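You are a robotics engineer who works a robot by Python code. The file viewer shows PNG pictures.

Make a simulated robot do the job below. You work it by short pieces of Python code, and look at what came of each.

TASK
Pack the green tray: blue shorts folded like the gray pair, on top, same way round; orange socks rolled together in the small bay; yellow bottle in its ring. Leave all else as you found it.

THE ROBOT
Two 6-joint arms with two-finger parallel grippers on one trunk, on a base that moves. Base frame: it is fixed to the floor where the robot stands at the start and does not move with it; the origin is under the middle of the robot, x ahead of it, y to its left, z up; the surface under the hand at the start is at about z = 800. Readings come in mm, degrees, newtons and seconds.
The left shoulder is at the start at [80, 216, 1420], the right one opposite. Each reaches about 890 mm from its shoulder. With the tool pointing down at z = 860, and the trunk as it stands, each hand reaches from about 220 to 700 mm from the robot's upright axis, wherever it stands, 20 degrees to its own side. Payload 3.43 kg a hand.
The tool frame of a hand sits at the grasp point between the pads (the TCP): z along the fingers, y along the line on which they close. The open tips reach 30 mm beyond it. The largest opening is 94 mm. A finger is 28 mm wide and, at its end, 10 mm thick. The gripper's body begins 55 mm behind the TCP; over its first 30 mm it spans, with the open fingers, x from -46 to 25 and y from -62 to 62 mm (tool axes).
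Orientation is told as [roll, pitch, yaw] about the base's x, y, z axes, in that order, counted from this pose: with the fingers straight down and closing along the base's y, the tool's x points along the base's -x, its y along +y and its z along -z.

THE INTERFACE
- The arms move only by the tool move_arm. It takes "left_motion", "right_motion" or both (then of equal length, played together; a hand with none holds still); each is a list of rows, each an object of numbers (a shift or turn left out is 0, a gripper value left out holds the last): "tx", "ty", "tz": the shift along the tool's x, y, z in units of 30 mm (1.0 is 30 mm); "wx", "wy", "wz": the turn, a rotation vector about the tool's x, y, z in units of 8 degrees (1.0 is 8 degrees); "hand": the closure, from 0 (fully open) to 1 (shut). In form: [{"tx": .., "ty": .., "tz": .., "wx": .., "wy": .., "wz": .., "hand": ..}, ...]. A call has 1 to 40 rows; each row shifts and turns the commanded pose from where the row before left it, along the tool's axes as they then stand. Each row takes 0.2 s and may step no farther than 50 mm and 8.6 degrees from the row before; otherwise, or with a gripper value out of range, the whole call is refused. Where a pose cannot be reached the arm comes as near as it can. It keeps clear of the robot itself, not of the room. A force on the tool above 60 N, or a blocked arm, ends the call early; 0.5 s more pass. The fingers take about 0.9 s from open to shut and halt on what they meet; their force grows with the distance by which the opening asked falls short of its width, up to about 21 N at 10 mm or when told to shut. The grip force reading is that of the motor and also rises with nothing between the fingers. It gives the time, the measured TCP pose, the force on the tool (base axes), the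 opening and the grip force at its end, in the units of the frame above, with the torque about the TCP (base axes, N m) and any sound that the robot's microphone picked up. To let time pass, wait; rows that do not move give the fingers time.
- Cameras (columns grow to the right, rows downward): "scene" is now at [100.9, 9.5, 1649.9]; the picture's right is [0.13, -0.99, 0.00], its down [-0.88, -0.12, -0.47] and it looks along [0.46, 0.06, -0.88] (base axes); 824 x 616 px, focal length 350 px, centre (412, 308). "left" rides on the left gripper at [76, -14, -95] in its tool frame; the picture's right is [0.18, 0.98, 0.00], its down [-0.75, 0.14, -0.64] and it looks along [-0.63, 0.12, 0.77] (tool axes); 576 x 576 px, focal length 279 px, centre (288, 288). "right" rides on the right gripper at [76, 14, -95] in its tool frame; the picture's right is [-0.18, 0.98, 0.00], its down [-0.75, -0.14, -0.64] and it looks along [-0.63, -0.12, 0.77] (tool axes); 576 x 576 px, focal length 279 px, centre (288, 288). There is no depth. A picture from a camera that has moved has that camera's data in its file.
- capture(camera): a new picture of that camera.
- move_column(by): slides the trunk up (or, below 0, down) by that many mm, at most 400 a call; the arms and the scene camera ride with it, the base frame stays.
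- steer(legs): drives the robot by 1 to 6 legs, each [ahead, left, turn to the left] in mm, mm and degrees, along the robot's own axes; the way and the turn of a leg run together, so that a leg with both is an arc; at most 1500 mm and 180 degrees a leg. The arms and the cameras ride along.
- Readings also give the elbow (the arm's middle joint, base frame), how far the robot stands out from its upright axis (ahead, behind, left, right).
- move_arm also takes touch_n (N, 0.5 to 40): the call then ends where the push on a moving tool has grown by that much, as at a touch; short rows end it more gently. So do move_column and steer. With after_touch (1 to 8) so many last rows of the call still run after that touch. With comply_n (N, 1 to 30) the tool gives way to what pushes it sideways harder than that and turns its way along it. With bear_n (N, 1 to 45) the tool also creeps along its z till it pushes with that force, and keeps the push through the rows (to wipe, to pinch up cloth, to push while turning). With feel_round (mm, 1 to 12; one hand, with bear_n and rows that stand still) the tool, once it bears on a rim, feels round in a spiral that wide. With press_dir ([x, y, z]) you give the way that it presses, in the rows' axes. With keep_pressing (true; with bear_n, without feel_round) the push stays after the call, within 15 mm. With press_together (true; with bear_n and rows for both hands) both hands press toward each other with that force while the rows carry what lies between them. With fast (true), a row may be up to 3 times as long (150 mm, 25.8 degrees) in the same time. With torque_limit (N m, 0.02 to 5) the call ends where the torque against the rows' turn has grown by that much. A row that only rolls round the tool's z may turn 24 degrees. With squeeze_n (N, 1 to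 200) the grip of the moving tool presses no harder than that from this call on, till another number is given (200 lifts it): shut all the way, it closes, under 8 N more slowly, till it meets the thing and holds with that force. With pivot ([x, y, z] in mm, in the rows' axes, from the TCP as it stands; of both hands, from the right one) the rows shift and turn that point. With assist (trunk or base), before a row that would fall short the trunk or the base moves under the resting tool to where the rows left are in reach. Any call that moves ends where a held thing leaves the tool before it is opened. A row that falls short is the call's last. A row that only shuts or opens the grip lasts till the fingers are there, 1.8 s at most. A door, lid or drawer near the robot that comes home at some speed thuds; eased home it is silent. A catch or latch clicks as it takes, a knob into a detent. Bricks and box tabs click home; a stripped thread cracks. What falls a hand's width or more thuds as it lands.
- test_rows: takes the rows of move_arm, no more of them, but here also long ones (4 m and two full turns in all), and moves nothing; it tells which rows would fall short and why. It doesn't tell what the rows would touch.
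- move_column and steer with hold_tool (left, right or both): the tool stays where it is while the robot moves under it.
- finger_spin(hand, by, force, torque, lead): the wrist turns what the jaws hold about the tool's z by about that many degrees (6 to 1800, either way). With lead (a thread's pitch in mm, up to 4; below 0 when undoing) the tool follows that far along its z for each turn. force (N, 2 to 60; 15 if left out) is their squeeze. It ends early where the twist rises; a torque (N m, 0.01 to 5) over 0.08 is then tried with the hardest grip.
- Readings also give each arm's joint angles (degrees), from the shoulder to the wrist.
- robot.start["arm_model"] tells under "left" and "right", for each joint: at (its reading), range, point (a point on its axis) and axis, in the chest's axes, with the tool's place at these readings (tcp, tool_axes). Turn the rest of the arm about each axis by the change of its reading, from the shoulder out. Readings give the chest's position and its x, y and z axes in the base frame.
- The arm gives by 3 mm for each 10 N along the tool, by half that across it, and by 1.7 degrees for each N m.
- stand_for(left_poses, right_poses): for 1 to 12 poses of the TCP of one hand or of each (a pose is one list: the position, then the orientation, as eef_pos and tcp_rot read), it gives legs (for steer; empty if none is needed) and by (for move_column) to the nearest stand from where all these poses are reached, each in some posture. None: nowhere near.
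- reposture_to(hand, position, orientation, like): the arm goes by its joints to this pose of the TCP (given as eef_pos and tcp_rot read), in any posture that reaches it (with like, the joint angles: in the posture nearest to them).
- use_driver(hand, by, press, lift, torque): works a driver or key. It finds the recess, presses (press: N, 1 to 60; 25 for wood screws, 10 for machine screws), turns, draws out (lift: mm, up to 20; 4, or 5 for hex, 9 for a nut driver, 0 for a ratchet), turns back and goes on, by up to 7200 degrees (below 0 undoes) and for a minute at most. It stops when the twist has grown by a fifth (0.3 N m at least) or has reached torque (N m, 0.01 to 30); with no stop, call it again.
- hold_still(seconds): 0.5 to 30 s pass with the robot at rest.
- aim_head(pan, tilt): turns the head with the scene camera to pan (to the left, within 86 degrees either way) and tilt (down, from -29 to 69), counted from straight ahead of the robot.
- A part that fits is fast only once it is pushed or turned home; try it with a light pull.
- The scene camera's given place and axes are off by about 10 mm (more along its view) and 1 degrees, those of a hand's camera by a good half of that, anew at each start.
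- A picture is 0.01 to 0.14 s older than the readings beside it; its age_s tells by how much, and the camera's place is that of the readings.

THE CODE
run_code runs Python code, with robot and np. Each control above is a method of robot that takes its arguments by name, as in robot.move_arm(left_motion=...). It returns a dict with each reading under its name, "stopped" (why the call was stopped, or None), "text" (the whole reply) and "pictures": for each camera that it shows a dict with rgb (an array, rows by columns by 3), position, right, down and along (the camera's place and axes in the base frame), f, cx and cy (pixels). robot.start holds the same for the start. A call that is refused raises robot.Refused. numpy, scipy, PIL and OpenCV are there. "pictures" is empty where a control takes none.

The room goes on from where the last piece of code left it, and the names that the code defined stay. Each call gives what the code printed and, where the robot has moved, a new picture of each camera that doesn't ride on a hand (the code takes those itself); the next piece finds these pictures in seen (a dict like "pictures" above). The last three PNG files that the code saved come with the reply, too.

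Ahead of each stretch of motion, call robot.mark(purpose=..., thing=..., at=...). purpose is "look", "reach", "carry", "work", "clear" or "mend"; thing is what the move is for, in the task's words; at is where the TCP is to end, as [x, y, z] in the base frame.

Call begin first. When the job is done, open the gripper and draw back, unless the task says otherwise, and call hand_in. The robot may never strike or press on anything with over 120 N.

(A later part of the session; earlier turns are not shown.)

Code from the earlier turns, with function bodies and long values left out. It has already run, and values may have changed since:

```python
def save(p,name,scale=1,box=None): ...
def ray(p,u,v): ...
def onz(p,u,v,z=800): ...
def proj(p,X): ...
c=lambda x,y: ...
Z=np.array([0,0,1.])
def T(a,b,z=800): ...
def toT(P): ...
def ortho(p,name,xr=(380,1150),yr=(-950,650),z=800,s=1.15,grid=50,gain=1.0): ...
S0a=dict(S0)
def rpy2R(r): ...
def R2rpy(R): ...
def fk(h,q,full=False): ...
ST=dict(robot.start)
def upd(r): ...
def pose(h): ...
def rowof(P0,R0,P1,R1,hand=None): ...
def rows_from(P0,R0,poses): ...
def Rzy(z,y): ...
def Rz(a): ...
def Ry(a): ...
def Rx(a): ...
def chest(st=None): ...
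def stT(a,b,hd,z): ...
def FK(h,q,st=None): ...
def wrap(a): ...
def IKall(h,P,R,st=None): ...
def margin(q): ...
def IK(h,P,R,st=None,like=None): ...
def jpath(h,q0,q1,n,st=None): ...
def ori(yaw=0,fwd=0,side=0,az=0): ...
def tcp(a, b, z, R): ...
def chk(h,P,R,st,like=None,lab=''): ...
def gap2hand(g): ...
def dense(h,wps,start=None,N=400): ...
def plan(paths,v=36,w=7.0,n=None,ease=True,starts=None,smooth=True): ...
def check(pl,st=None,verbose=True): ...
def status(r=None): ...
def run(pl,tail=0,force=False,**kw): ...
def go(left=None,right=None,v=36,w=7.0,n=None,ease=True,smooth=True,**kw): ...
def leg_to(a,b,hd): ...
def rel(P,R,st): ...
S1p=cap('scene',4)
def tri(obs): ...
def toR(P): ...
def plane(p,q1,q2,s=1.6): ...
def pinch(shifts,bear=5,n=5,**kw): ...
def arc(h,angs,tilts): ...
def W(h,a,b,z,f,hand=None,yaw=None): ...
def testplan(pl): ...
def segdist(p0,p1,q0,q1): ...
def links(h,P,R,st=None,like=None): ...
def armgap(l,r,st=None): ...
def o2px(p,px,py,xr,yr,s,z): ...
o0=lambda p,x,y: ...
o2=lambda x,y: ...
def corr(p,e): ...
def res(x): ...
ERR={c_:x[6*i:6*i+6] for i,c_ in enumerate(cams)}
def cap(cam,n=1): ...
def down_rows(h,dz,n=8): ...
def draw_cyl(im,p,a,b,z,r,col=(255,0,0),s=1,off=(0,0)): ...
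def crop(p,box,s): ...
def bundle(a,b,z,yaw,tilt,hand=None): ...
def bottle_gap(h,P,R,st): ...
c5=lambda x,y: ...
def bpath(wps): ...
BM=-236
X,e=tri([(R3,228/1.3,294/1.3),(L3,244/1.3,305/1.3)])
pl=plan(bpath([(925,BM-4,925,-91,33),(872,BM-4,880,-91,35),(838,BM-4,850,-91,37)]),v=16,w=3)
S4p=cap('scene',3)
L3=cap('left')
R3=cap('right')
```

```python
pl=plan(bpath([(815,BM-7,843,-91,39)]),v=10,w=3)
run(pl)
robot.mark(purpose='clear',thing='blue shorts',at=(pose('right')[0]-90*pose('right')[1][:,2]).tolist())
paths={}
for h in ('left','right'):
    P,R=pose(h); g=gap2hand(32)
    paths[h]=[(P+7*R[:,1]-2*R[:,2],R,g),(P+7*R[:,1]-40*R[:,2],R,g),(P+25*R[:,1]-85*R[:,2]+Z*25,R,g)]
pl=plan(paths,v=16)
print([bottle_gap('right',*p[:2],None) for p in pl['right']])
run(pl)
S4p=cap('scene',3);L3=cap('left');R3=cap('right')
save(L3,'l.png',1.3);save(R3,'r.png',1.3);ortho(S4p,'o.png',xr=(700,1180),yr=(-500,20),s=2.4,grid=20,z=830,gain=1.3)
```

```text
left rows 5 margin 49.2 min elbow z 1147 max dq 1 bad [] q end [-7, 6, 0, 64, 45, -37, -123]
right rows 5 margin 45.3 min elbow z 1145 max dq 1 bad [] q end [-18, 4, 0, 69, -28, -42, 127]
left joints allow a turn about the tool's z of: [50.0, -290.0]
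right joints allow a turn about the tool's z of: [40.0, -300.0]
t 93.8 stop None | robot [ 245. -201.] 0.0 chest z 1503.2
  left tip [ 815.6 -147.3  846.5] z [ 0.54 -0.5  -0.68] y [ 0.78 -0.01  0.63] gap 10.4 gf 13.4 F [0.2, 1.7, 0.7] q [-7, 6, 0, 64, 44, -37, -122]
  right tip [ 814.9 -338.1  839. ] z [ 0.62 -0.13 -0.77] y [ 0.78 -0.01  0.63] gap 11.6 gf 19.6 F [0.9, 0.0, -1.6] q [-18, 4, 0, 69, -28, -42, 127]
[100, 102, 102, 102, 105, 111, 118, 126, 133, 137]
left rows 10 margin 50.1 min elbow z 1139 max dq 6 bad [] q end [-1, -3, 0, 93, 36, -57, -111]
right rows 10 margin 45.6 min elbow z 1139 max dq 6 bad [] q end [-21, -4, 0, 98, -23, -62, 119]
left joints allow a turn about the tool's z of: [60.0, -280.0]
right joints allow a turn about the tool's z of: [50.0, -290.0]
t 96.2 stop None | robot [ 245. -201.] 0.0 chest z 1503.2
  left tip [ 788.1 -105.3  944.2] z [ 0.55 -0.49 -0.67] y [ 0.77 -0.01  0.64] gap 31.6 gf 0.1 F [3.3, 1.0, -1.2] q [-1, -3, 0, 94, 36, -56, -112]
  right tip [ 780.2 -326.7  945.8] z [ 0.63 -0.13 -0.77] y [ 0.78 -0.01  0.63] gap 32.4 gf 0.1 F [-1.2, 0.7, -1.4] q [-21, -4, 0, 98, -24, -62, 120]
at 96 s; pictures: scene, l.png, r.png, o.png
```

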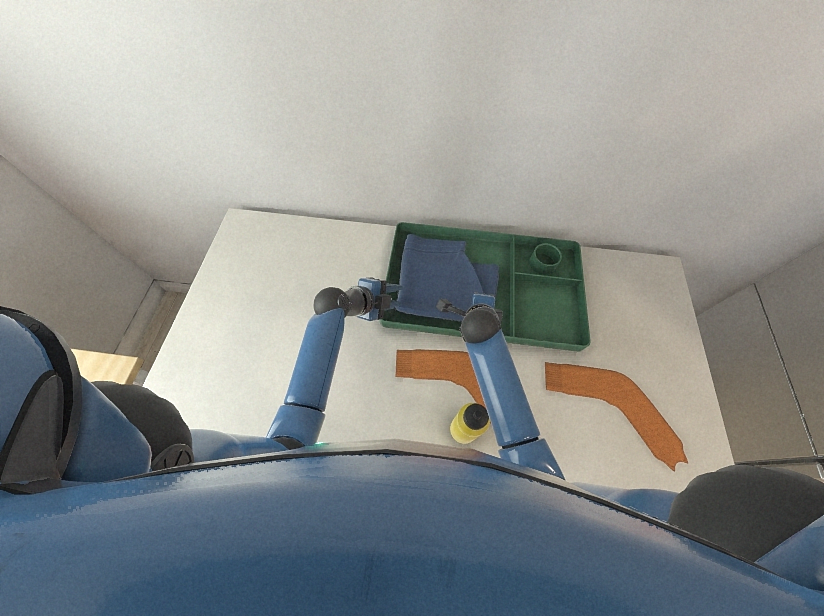

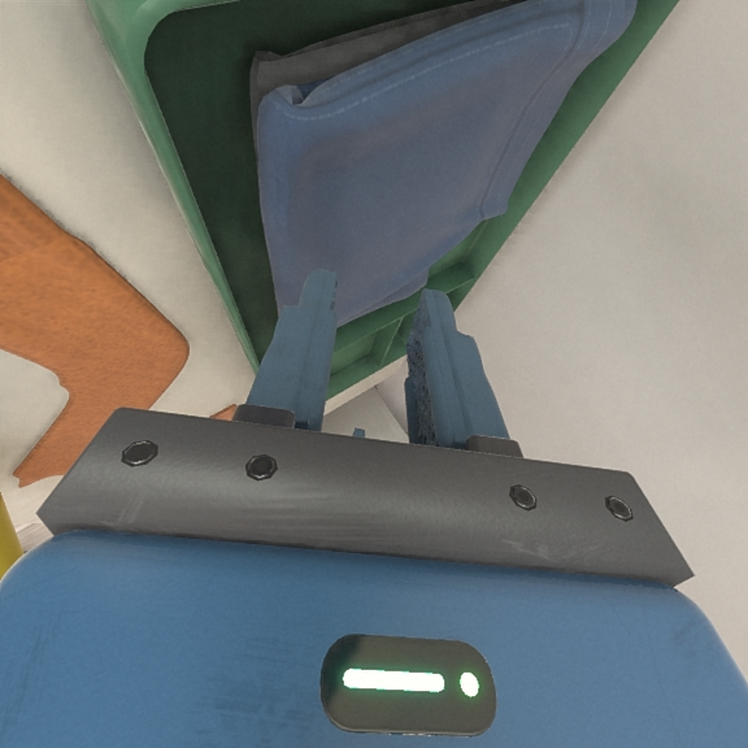

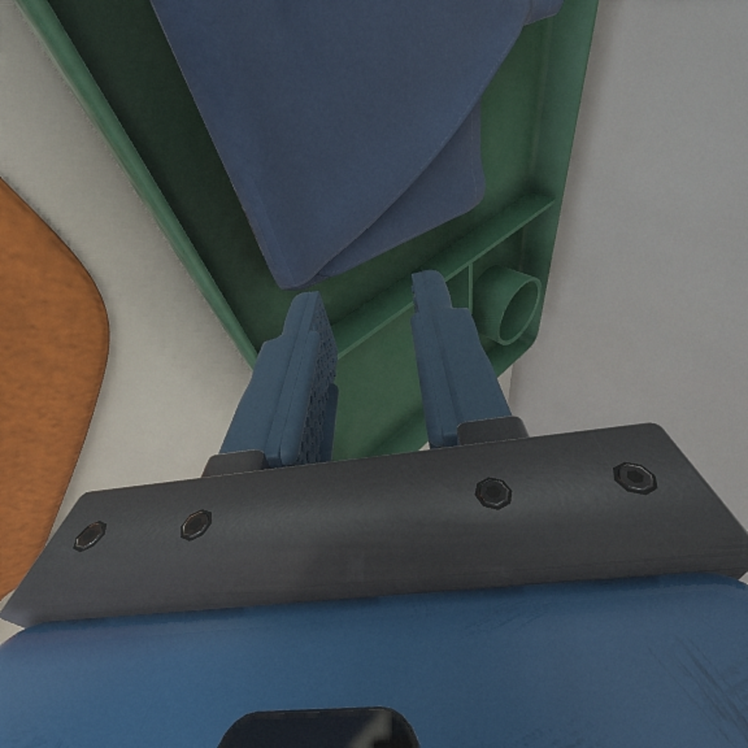

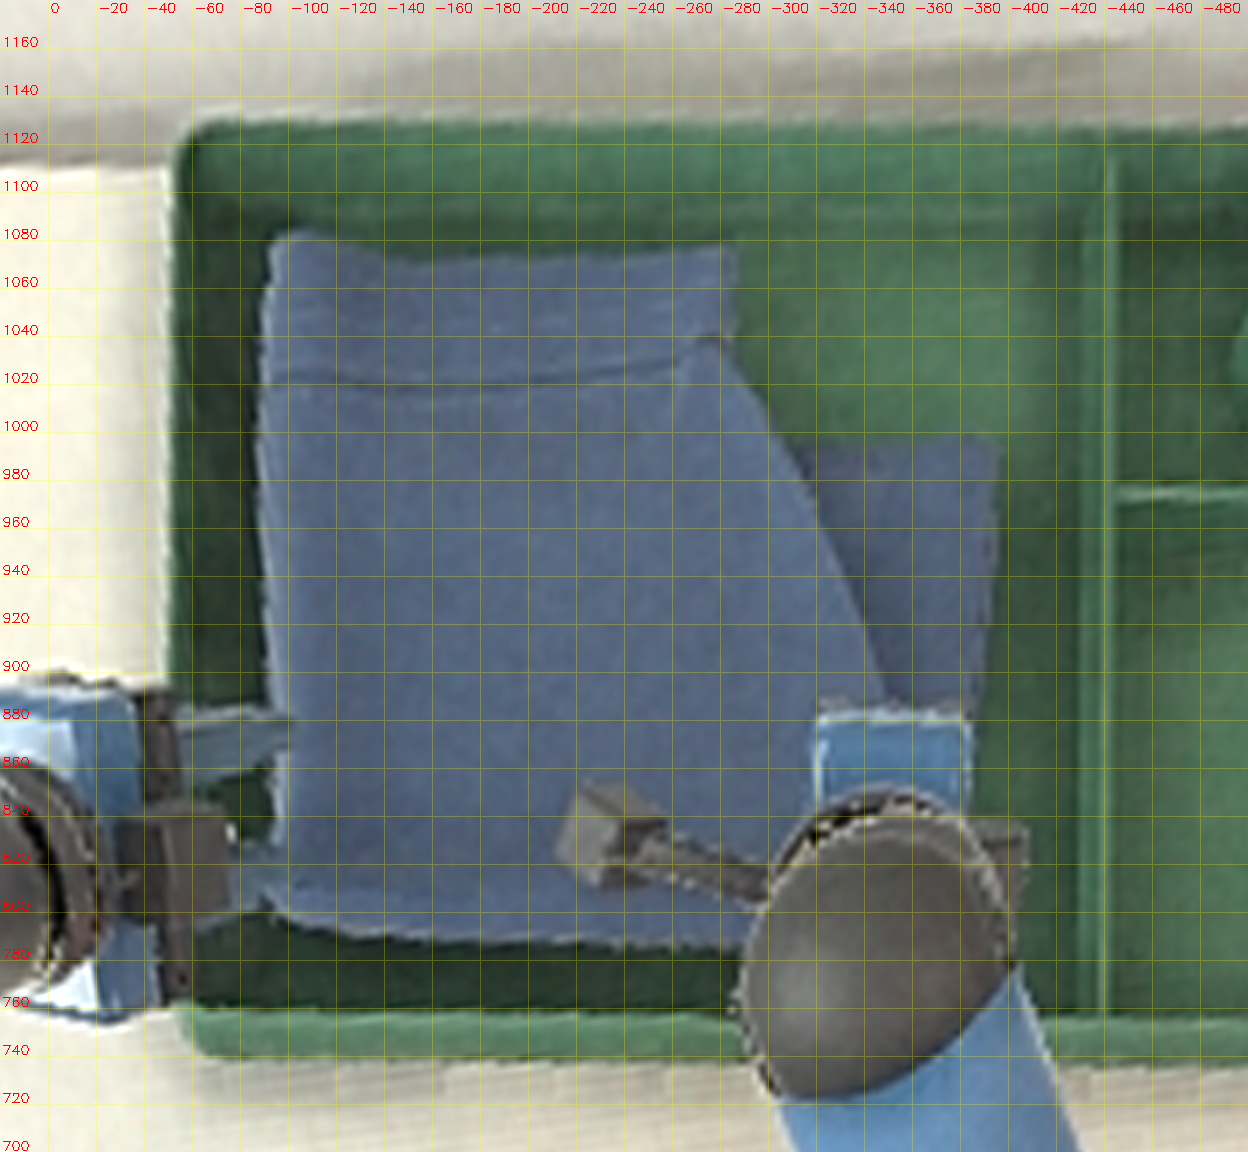

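```python
S5=cap('scene',8)
ortho(S5,'o.png',xr=(380,800),yr=(-980,-60),s=2,grid=50,z=804,gain=1.2)
S0c=corr(S0a,ERR['scene'])
ortho(S0c,'o2.png',xr=(400,760),yr=(-920,-480),s=3,grid=20,z=804,gain=1.2)
ortho(S5,'o3.png',xr=(720,1160),yr=(-700,-380),s=2.5,grid=20,z=850,gain=1.5)
```

```text
at 96 s; pictures: o.png, o2.png, o3.png
```

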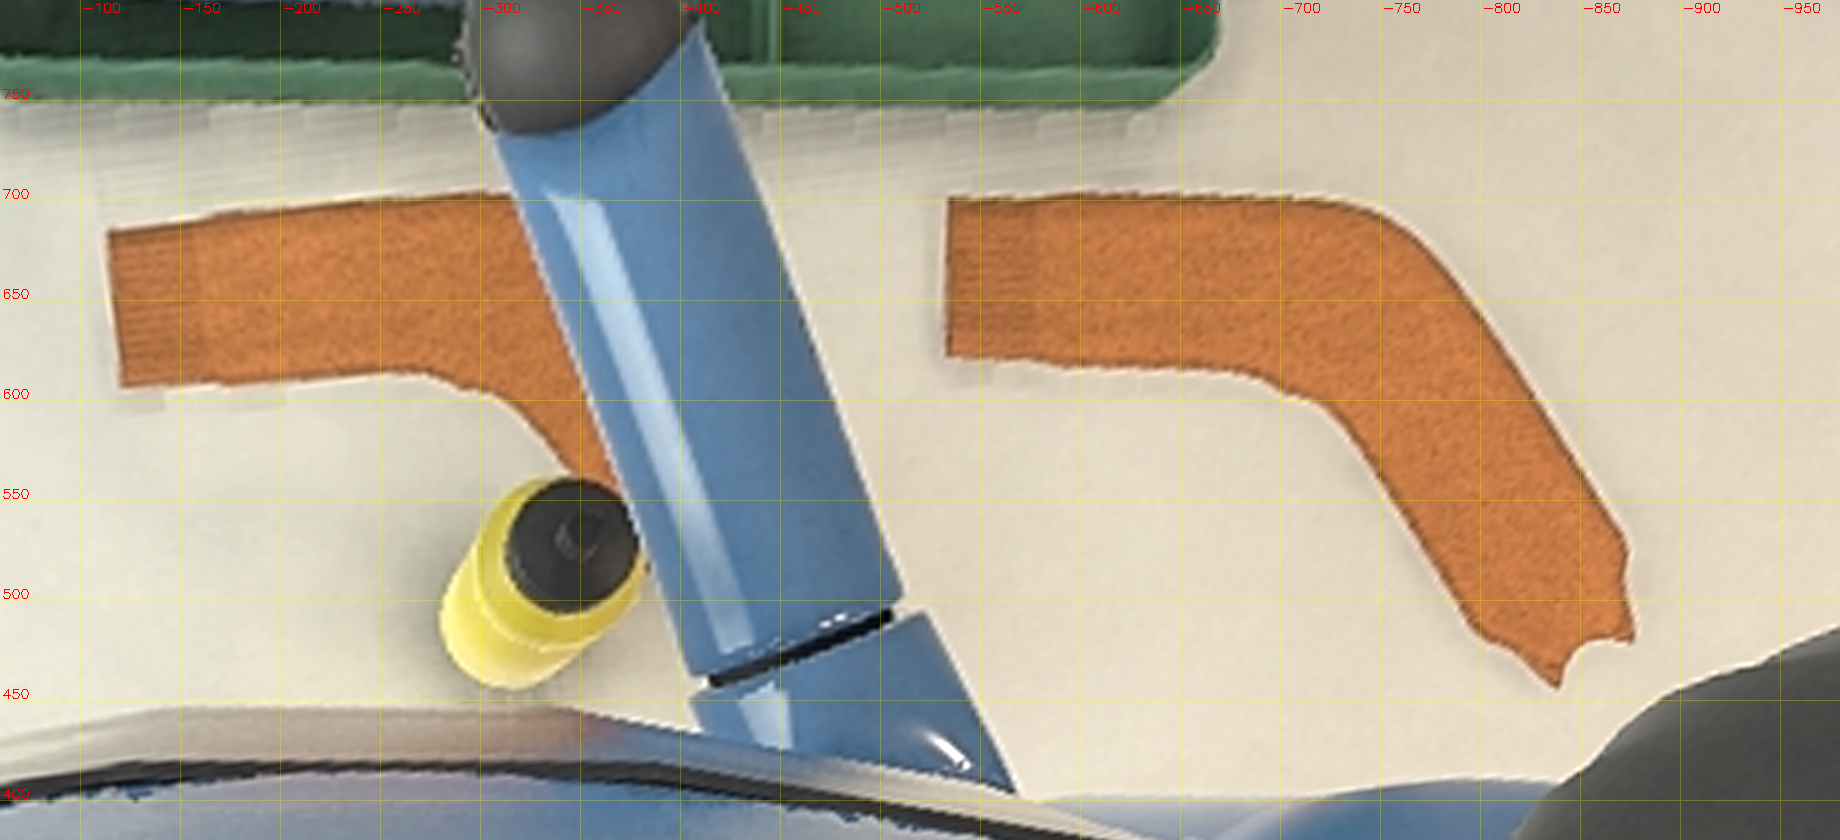

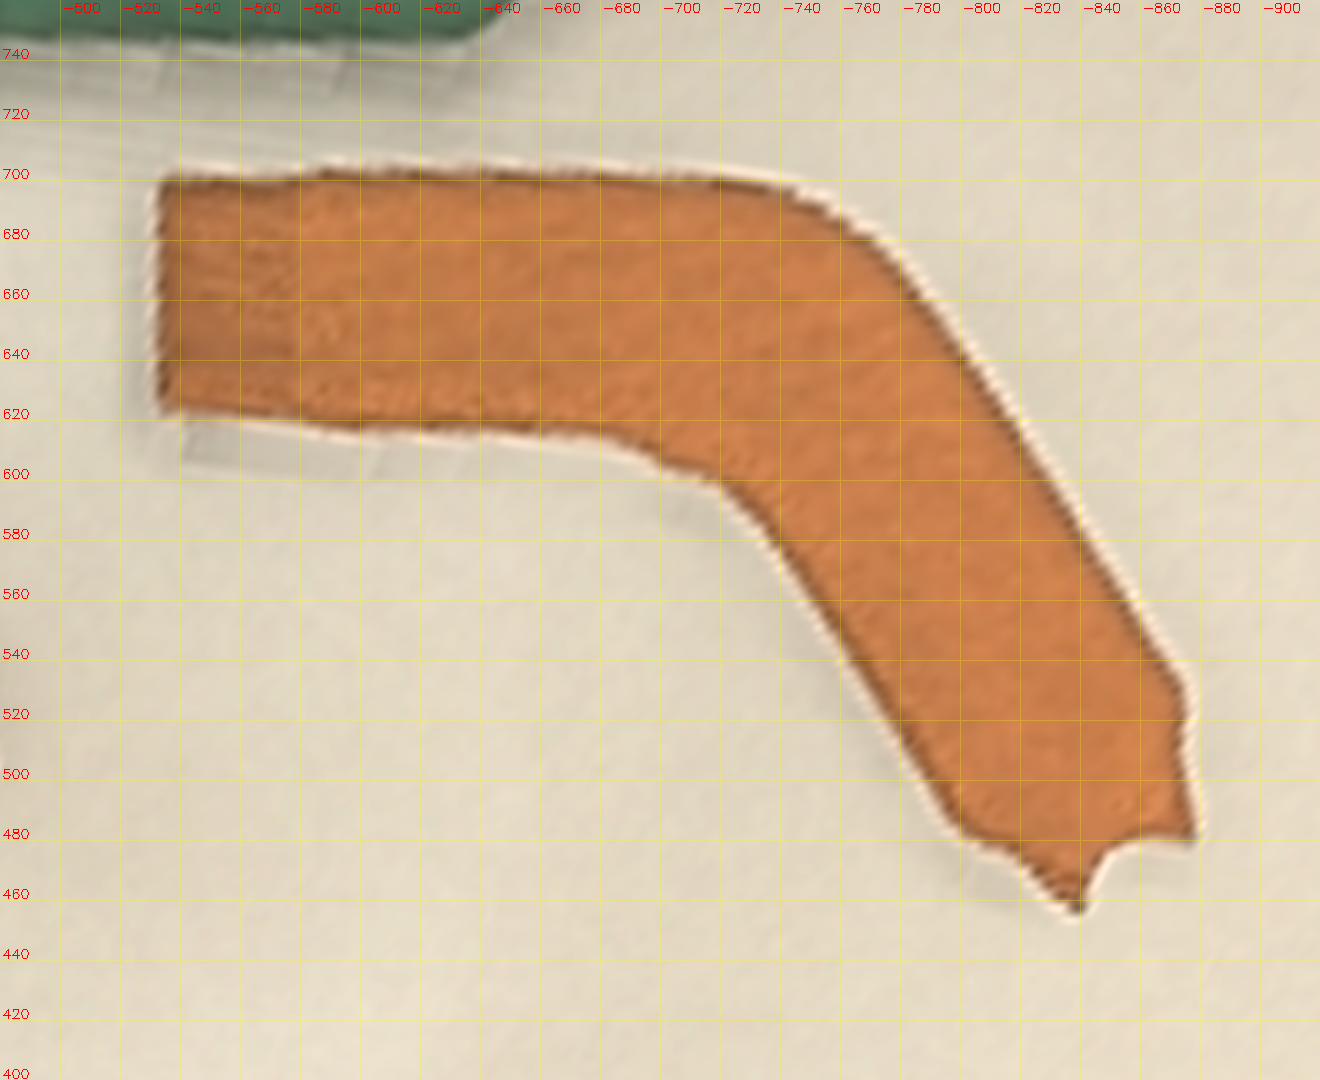

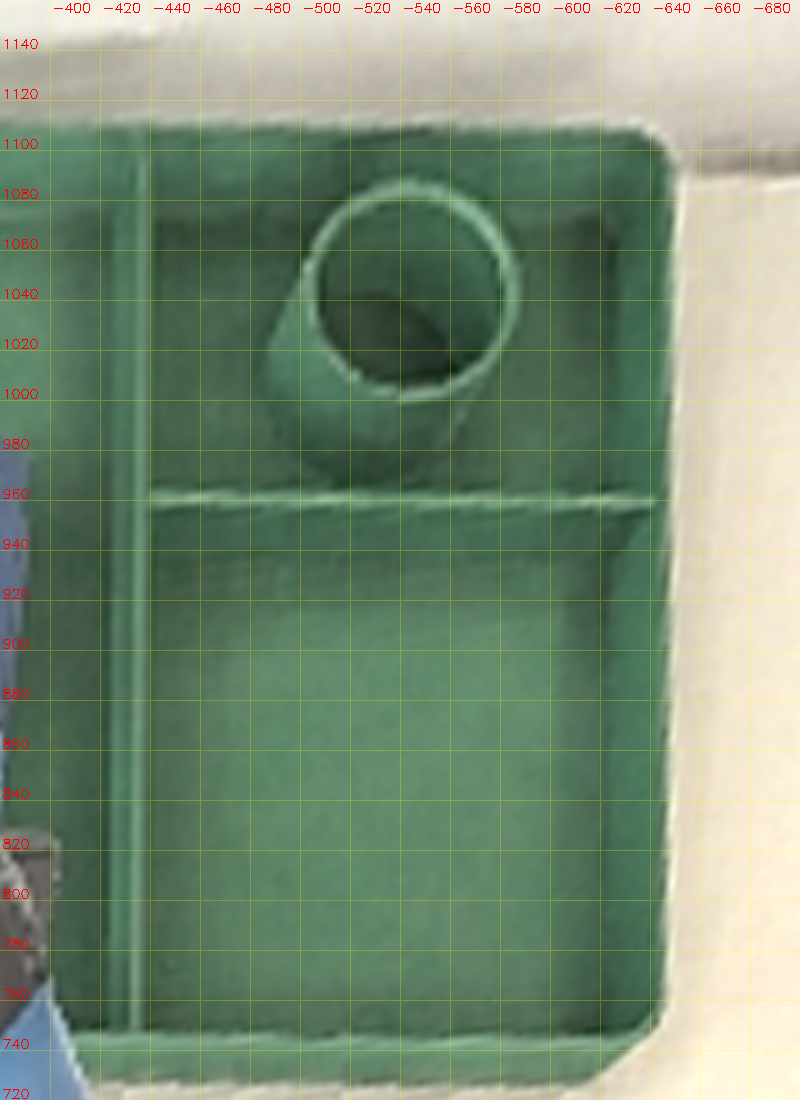

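```python
save(S0a,'s.png',3,(600,100,824,420));save(S5,'s2.png',3,(640,220,824,500))
print('cab floor',[toT(onz(S0c,u,v,0)).round().tolist() for u,v in ((662,347),(700,345),(824,328))])
X,e=tri([(S0c,689,153),(S5,755,284)]);print('seam end',toT(X).round(),e)
print('table right edge',toT(onz(S5,681,257,800)).round(),toT(onz(S5,734,464,800)).round())
ortho(corr(S1p,ERR['scene']),'o.png',xr=(430,760),yr=(-520,-80),s=3,grid=20,z=804,gain=1.2)
```

```text
cab floor [[528.0, -1393.0, 0.0], [509.0, -1593.0, 0.0], [500.0, -2298.0, 0.0]]
seam end [ 1144. -1355.   677.] [1.9, 1.9]
table right edge [ 1131. -1006.   800.] [ 493. -995.  800.]
at 96 s; pictures: s.png, s2.png, o.png
```

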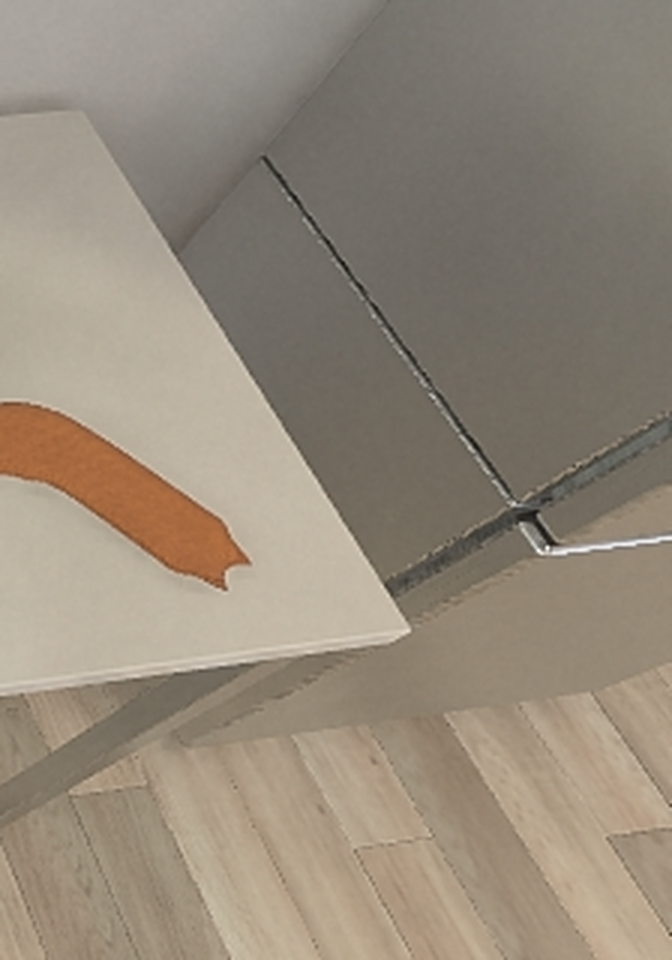

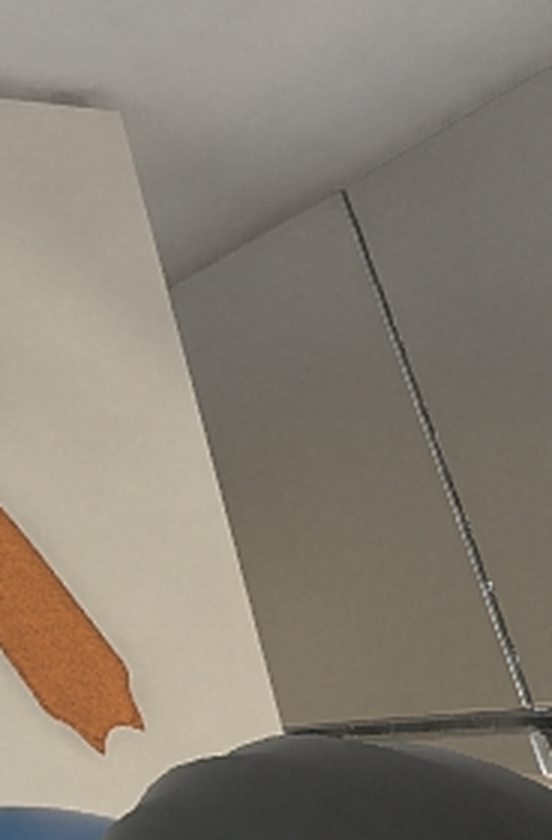

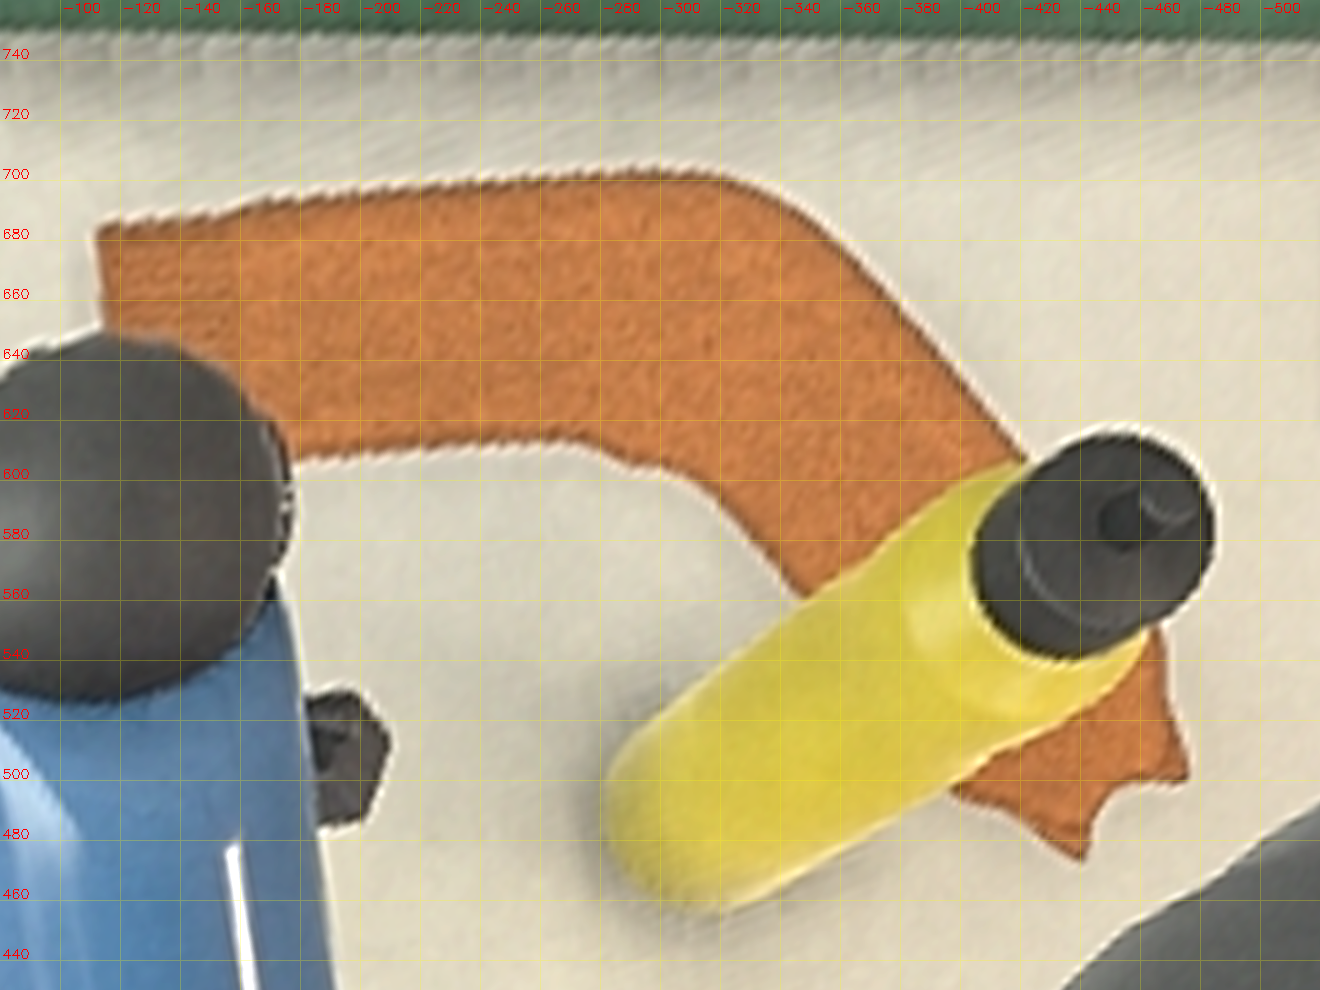

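```python
def Wz(a,b,z,yaw,tilt=0,az=0,hand=None):
    R=ori(yaw,tilt,0,az); return (tcp(a,b,z,R),R,hand)
BOT=(490,-315)
def hand_pts(h,P,R):
    s=1 if h=='right' else -1
    pts=[(x,y,z,0) for x in (-46,-10,25) for y in (-62,-30,0,30,62) for z in (-55,-85,-120)]+[(87,16*s,-107,22),(55,10*s,-115,12),(0,0,-160,45),(0,0,-205,50)]+[(x,y,30,0) for x in(-14,14) for y in (-50,50)]
    pts=np.array(pts,float); return P+pts[:,:3]@R.T,pts[:,3]
def bot_clear(h,P,R,st=None,like=None):
    X,rad=hand_pts(h,P,R); ls=links(h,P,R,st,like)
    if ls:
        for (p0,p1),rr in zip(ls[:2],(60,48)):
            X=np.vstack([X,p0+(p1-p0)*np.linspace(0,1,12)[:,None]]); rad=np.r_[rad,np.full(12,rr)]
    Xt=toT(X); dh=np.hypot(Xt[:,0]-BOT[0],Xt[:,1]-BOT[1])
    d=np.minimum(np.hypot(np.maximum(dh-34,0),np.maximum(Xt[:,2]-1000,0)),np.hypot(np.maximum(dh-9,0),np.maximum(Xt[:,2]-1020,0)))
    return round(float((d-rad).min()))
def drive_clear(h,P,R,st1):
    x,y,hd=ST['robot x, y, heading'];z=ST['chest position'][2];st0=np.array([x,y,hd,z]);C0,R0=chest(st0);out=[]
    for t in np.linspace(0,1,9):
        st=st0+(np.array(st1)-st0)*t;C,RC=chest(st);M=RC@R0.T;out.append(bot_clear(h,C+M@(P-C0),M@R,st))
    return out
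g50=gap2hand(50)
S5s=stT(110,-300,0,1503)
lc=lambda z,hd=g50:Wz(657,-124,z,4.6,4,-85.4,hd)
rt=lambda z,db=0,hd=g50:Wz(527,-461+db,z,-12,4,78,hd)
for z in (900,802):
    chk('left',*lc(z)[:2],S5s);chk('right',*rt(z)[:2],S5s);print(bot_clear('left',*lc(z)[:2],S5s),bot_clear('right',*rt(z)[:2],S5s))
print('after scoop',bot_clear('right',*rt(802,18)[:2],S5s))
l=rel(*lc(905)[:2],S5s);r_=rel(*rt(905,-50)[:2],S5s);print(toT(l[0]),toT(r_[0]))
pl=plan({'left':[(*l,g50)],'right':[(*r_,g50)]});check(pl)
print([bot_clear('right',*p[:2]) for p in pl['right']],drive_clear('right',*r_,S5s),drive_clear('left',*l,S5s))
print([round(float(hand_pts('left',*p[:2])[0][:,2].min())) for p in pl['left']])
```

```text
left [-3, 18, 0, 72, 4, -90, 7] m 25 elbow [ 338.  -92. 1171.]
 right [-7, -3, 0, 99, 4, -95, 19] m 20 elbow [ 206. -514. 1139.]
144 55
 left [-3, 25, 0, 43, 4, -67, 6] m 41 elbow [ 376.  -94. 1190.]
 right [-7, -1, 0, 78, 4, -76, 18] m 39 elbow [ 223. -512. 1140.]
139 55
after scoop 38
[792.90872937 -22.34527421 935.07223829] [ 662.20653053 -413.31604462  935.08526502]
left rows 18 margin 24.4 min elbow z 1139 max dq 10 bad [] q end [-3, 18, 0, 73, 4, -91, 8]
right rows 18 margin 19.0 min elbow z 1139 max dq 8 bad [] q end [2, -4, 0, 100, 4, -96, 10]
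[68, 70, 73, 77, 80, 84, 88, 91, 94, 86, 79, 73, 69, 66, 66, 66, 68, 69] [69, 66, 66, 70, 77, 87, 91, 96, 104] [276, 266, 258, 240, 220, 201, 182, 164, 146]
[907, 906, 906, 906, 906, 906, 907, 907, 907, 908, 908, 909, 909, 908, 906, 904, 902, 902]
at 96 s; pictures: none, as the robot has not moved
```

```python
robot.mark(purpose='reach',thing='orange socks',at=rt(802)[0].tolist())
run(pl)
r=upd(robot.steer(legs=[leg_to(110,-300,0)]));status()
pl=plan({'left':[lc(860),lc(814)],'right':[rt(860,-8),rt(814)]},v=28)
print([bot_clear('right',*p[:2]) for p in pl['right']])
run(pl)
L3=cap('left');R3=cap('right')
save(L3,'l.png',1.4);save(R3,'r.png',1.4)
```

```text
left rows 18 margin 24.4 min elbow z 1139 max dq 10 bad [] q end [-3, 18, 0, 73, 4, -91, 8]
right rows 18 margin 19.0 min elbow z 1139 max dq 8 bad [] q end [2, -4, 0, 100, 4, -96, 10]
left joints allow a turn about the tool's z of: [180.0, -160.0]
right joints allow a turn about the tool's z of: [160.0, -180.0]
t 100.1 stop None | robot [ 245. -201.] 0.0 chest z 1503.2
  left tip [793.5 -24.3 905.3] z [ 0.   -0.07 -1.  ] y [-0.08  0.99 -0.07] gap 49.6 gf 0.0 F [-0.7, -1.7, 1.2] q [-3, 18, 0, 73, 4, -91, 8]
  right tip [ 663.3 -411.8  905.6] z [ 0.01  0.07 -1.  ] y [0.21 0.98 0.07] gap 49.4 gf 0.1 F [0.5, 0.7, -0.4] q [2, -4, 0, 100, 4, -96, 11]
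t 101.9 stop None | robot [ 110. -298.] 0.0 chest z 1503.1
  left tip [ 659.2 -120.7  903.7] z [ 0.   -0.07 -1.  ] y [-0.07  0.99 -0.07] gap 49.6 gf 0.2 F [1.9, -0.5, -0.4] q [-3, 18, 0, 73, 4, -91, 7]
  right tip [ 528.5 -507.4  904.7] z [ 0.01  0.06 -1.  ] y [0.21 0.97 0.06] gap 49.4 gf 0.1 F [-0.2, 0.3, -1.7] q [2, -4, 0, 100, 4, -96, 11]
[92, 78, 65, 59, 56, 55]
left rows 6 margin 25.4 min elbow z 1170 max dq 6 bad [] q end [-3, 23, 0, 50, 4, -72, 7]
right rows 6 margin 20.1 min elbow z 1139 max dq 5 bad [] q end [-6, -1, 0, 82, 4, -79, 17]
left joints allow a turn about the tool's z of: [180.0, -160.0]
right joints allow a turn about the tool's z of: [150.0, -190.0]
t 104.4 stop None | robot [ 110. -299.] 0.0 chest z 1503.2
  left tip [ 655.6 -126.2  815.2] z [ 0.01 -0.07 -1.  ] y [-0.08  0.99 -0.07] gap 49.6 gf 0.1 F [-0.2, -0.2, 1.0] q [-3, 23, 0, 49, 4, -71, 7]
  right tip [ 525.6 -463.5  814.3] z [ 0.02  0.07 -1.  ] y [0.2  0.98 0.08] gap 49.4 gf 0.0 F [-0.1, 1.1, -1.8] q [-6, -1, 0, 82, 4, -79, 17]
at 104 s; pictures: scene, l.png, r.png
```

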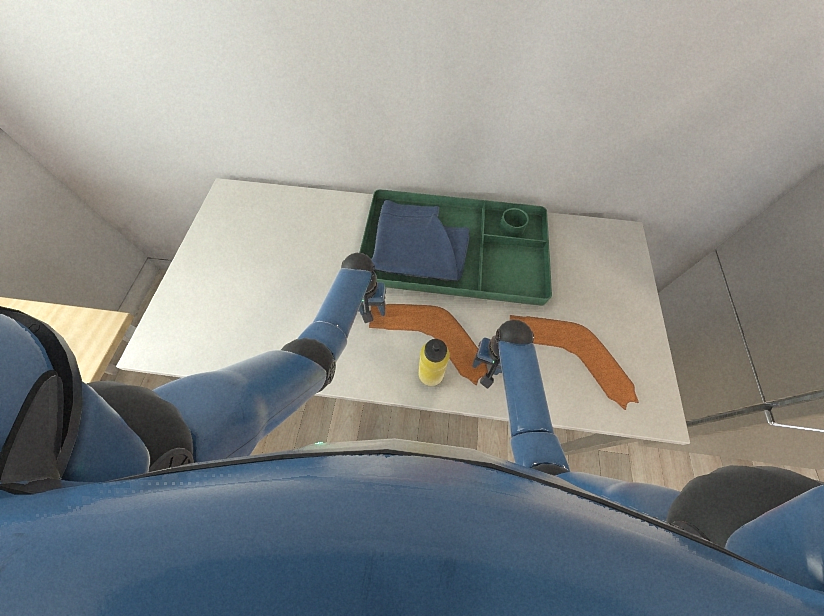

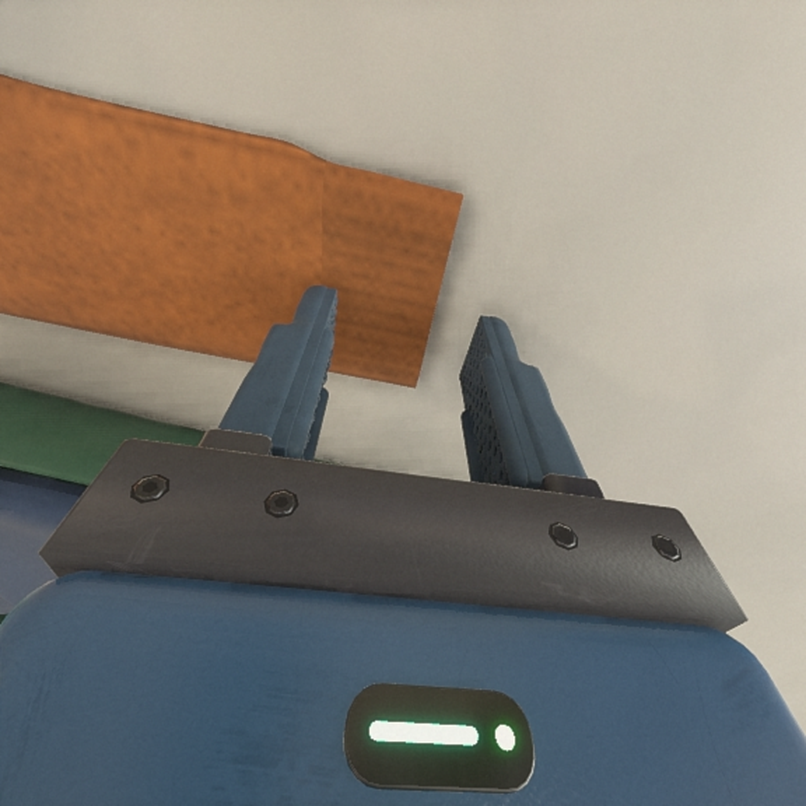

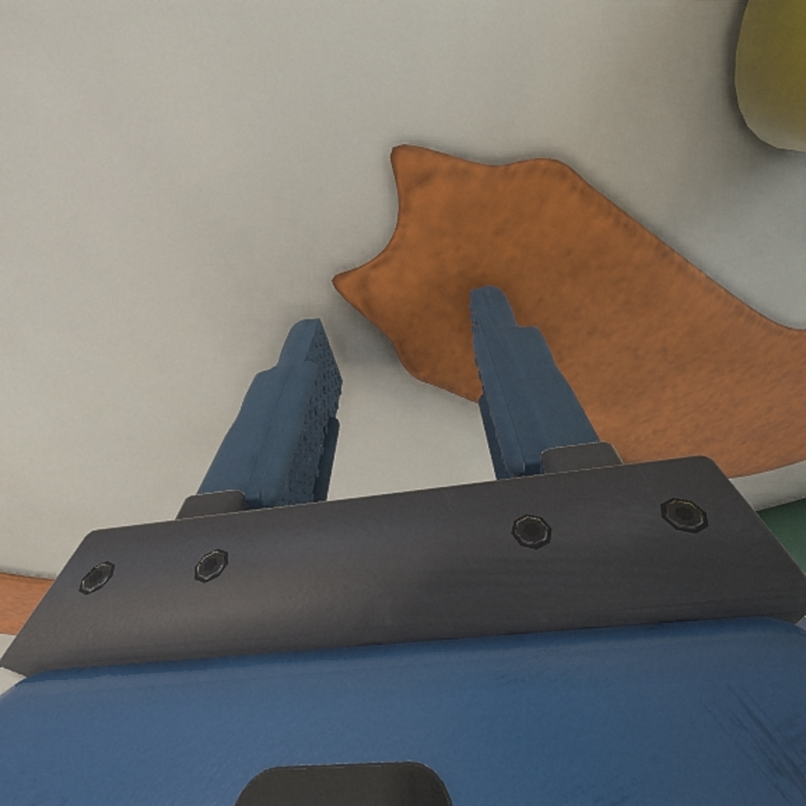

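```python
r=upd(robot.move_arm(left_motion=down_rows('left',12,6),right_motion=down_rows('right',11,6),bear_n=6));status()
r=pinch({'left':(1.4,-18,-1.7),'right':(3.7,17.6,-1.7)})
L3=cap('left');R3=cap('right')
save(L3,'l.png',1.4);save(R3,'r.png',1.4)
```

```text
t 105.8 stop None | robot [ 110. -299.] 0.0 chest z 1503.2
  left tip [ 654.9 -126.   802.6] z [ 0.01 -0.07 -1.  ] y [-0.08  0.99 -0.07] gap 49.6 gf 0.0 F [0.8, -2.0, 4.5] q [-3, 24, 0, 44, 4, -68, 7]
  right tip [ 525.5 -463.3  802.4] z [ 0.02  0.07 -1.  ] y [0.2  0.98 0.07] gap 49.3 gf 0.1 F [-1.2, -0.1, 4.5] q [-6, -1, 0, 78, 4, -76, 17]
t 108.4 stop None | robot [ 110. -299.] 0.0 chest z 1503.2
  left tip [ 657.5 -144.4  802.6] z [ 0.01 -0.07 -1.  ] y [-0.08  0.99 -0.07] gap 4.2 gf 21.8 F [-0.9, 2.1, 3.8] q [-5, 26, 0, 42, 4, -67, 9]
  right tip [ 529.7 -445.4  801.9] z [ 0.02  0.07 -1.  ] y [0.21 0.97 0.07] gap 4.1 gf 4.7 F [-1.1, -1.4, 6.2] q [-9, 0, 0, 77, 4, -76, 20]
at 108 s; pictures: scene, l.png, r.png
```

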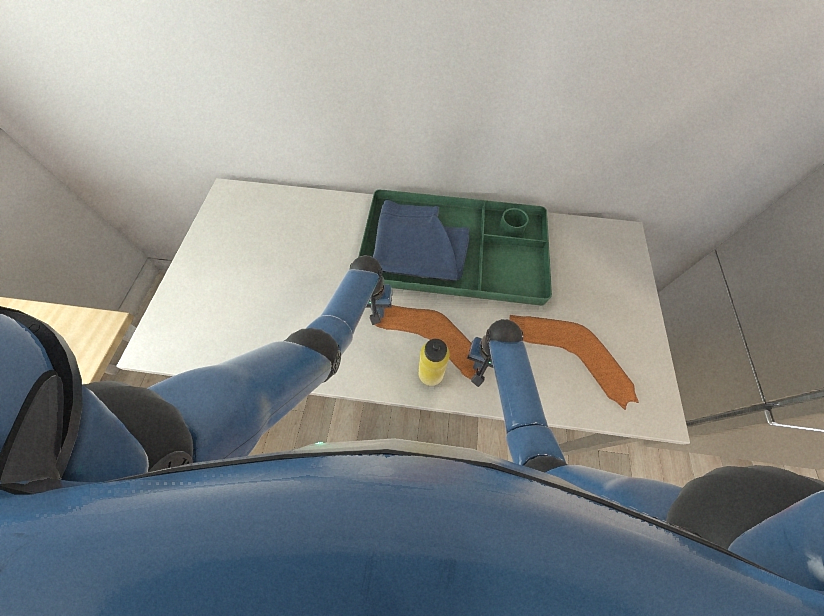

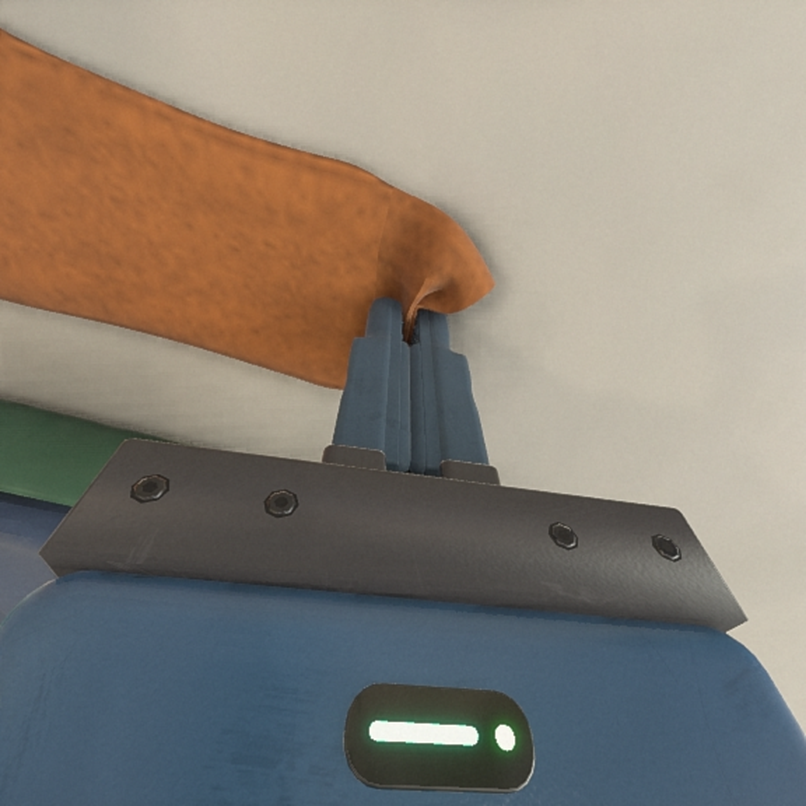

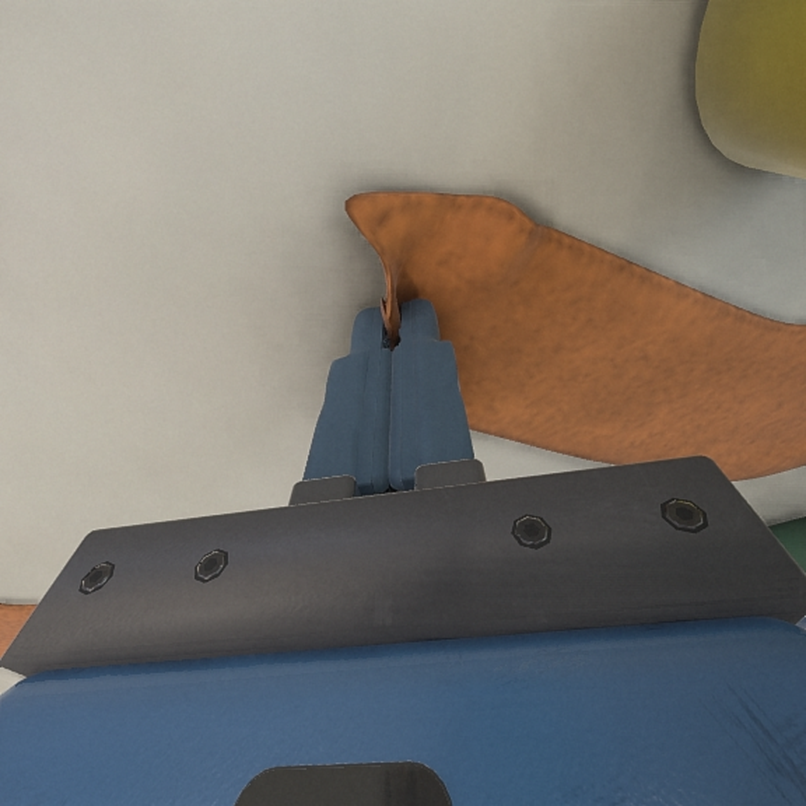

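```python
S6s=stT(110,-730,0,1503)
def tipT(h): P,R=pose(h); return toT(P+30*R[:,2])
dest={'left':np.array([670.6,-562.5]),'right':np.array([513,-849.])}
nrm=np.array([0.86,-0.51])
Rd={h:Rz(-5.8)@pose(h)[1] for h in dest}
def sockpose(h,off,z,hand=None,spread=0):
    ch=np.array([0.51,0.86])*(1 if h=='left' else -1)
    p=dest[h]+nrm*off+ch*spread; return (tcp(p[0],p[1],z,Rd[h]),Rd[h],hand)
robot.mark(purpose='carry',thing='orange socks',at=sockpose('right',0,808)[0].tolist())
paths={}
for h in dest:
    P,R=pose(h); e=rel(*sockpose(h,25,915)[:2],S6s)
    paths[h]=[(P+Z*45+(e[0]-P)*0.1*np.array([1,1,0]),R),e]
pl=plan(paths,v=24);print([bot_clear('right',*p[:2]) for p in pl['right']],drive_clear('left',*paths['left'][-1],S6s))
run(pl)
L3=cap('left');R3=cap('right')
save(L3,'l.png',1.3);save(R3,'r.png',1.3)
```

```text
[42, 41, 40, 39, 36, 33, 32] [154, 115, 86, 74, 82, 109, 142, 175, 212]
left rows 7 margin 26.1 min elbow z 1180 max dq 6 bad [] q end [-5, 25, 0, 64, 4, -89, 4]
right rows 7 margin 18.8 min elbow z 1140 max dq 5 bad [] q end [-11, -2, 0, 100, 4, -96, 30]
left joints allow a turn about the tool's z of: [170.0, -160.0]
right joints allow a turn about the tool's z of: [140.0, -200.0]
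t 110.3 stop None | robot [ 110. -299.] 0.0 chest z 1503.2
  left tip [ 690.3 -144.9  913.9] z [ 0.   -0.07 -1.  ] y [ 0.02  1.   -0.07] gap 4.2 gf 21.0 F [-0.9, -1.2, 1.2] q [-5, 25, 0, 65, 4, -89, 4]
  right tip [ 532.1 -429.8  912.5] z [ 0.02  0.07 -1.  ] y [0.31 0.95 0.07] gap 3.8 gf 4.4 F [1.6, -0.1, -0.3] q [-12, -2, 0, 100, 4, -96, 30]
at 111 s; pictures: scene, l.png, r.png
```

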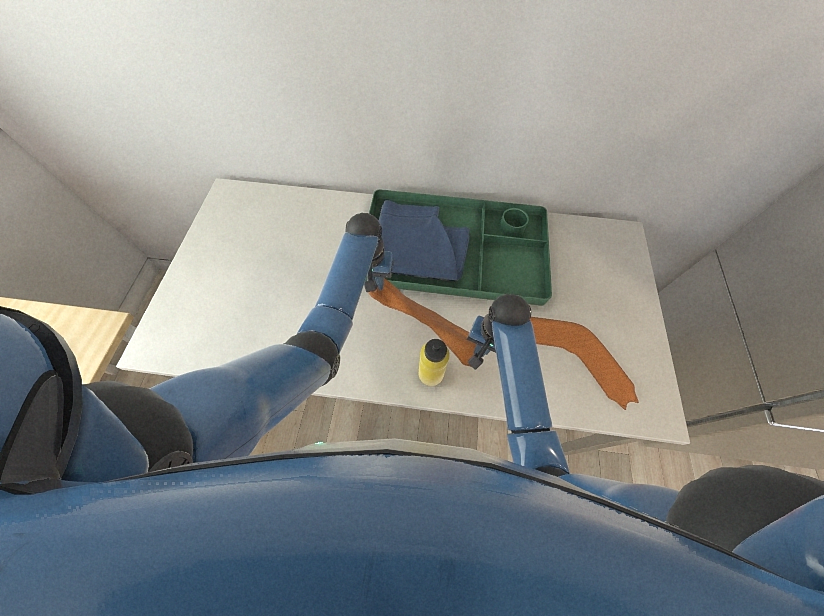

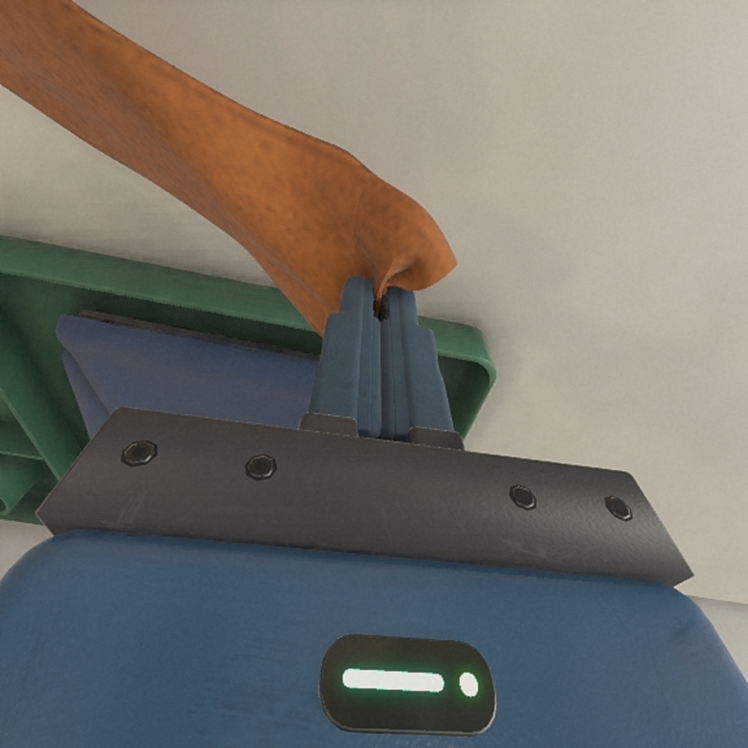

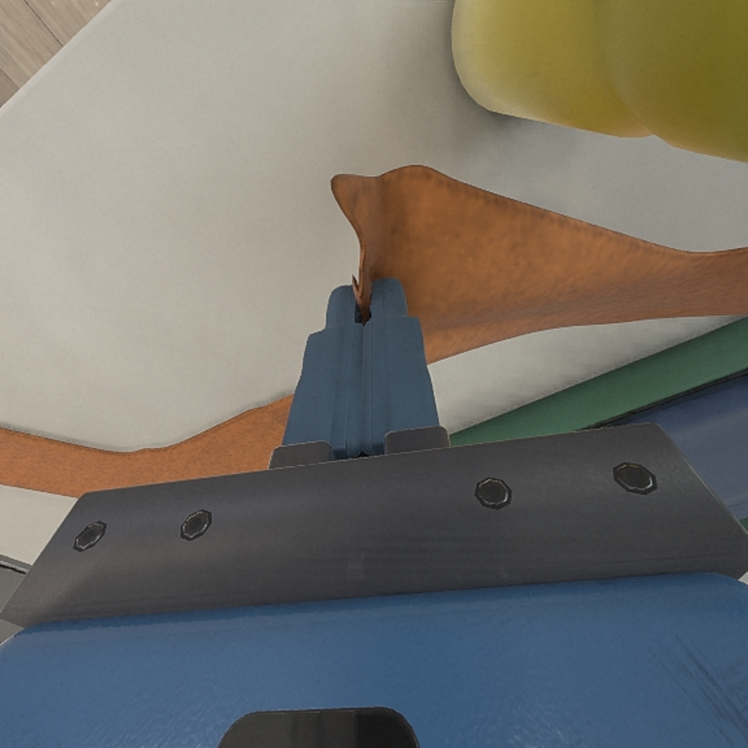

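```python
r=upd(robot.steer(legs=[leg_to(110,-730,0)]));status()
S6=cap('scene',4);L3=cap('left');R3=cap('right')
save(L3,'l.png',1.3);save(R3,'r.png',1.3);save(S6,'s.png',7,(330,230,550,410))
```

```text
t 113.7 stop None | robot [ 107. -733.] -0.2 chest z 1503.2
  left tip [ 689.3 -580.2  913. ] z [ 0.   -0.07 -1.  ] y [ 0.02  1.   -0.07] gap 4.2 gf 21.2 F [-0.5, 0.6, 0.2] q [-5, 25, 0, 64, 4, -89, 4]
  right tip [ 530.2 -864.7  912.4] z [ 0.02  0.07 -1.  ] y [0.31 0.95 0.07] gap 3.8 gf 4.1 F [1.2, 0.6, -0.7] q [-12, -2, 0, 100, 4, -96, 30]
at 114 s; pictures: scene, l.png, r.png, s.png
```

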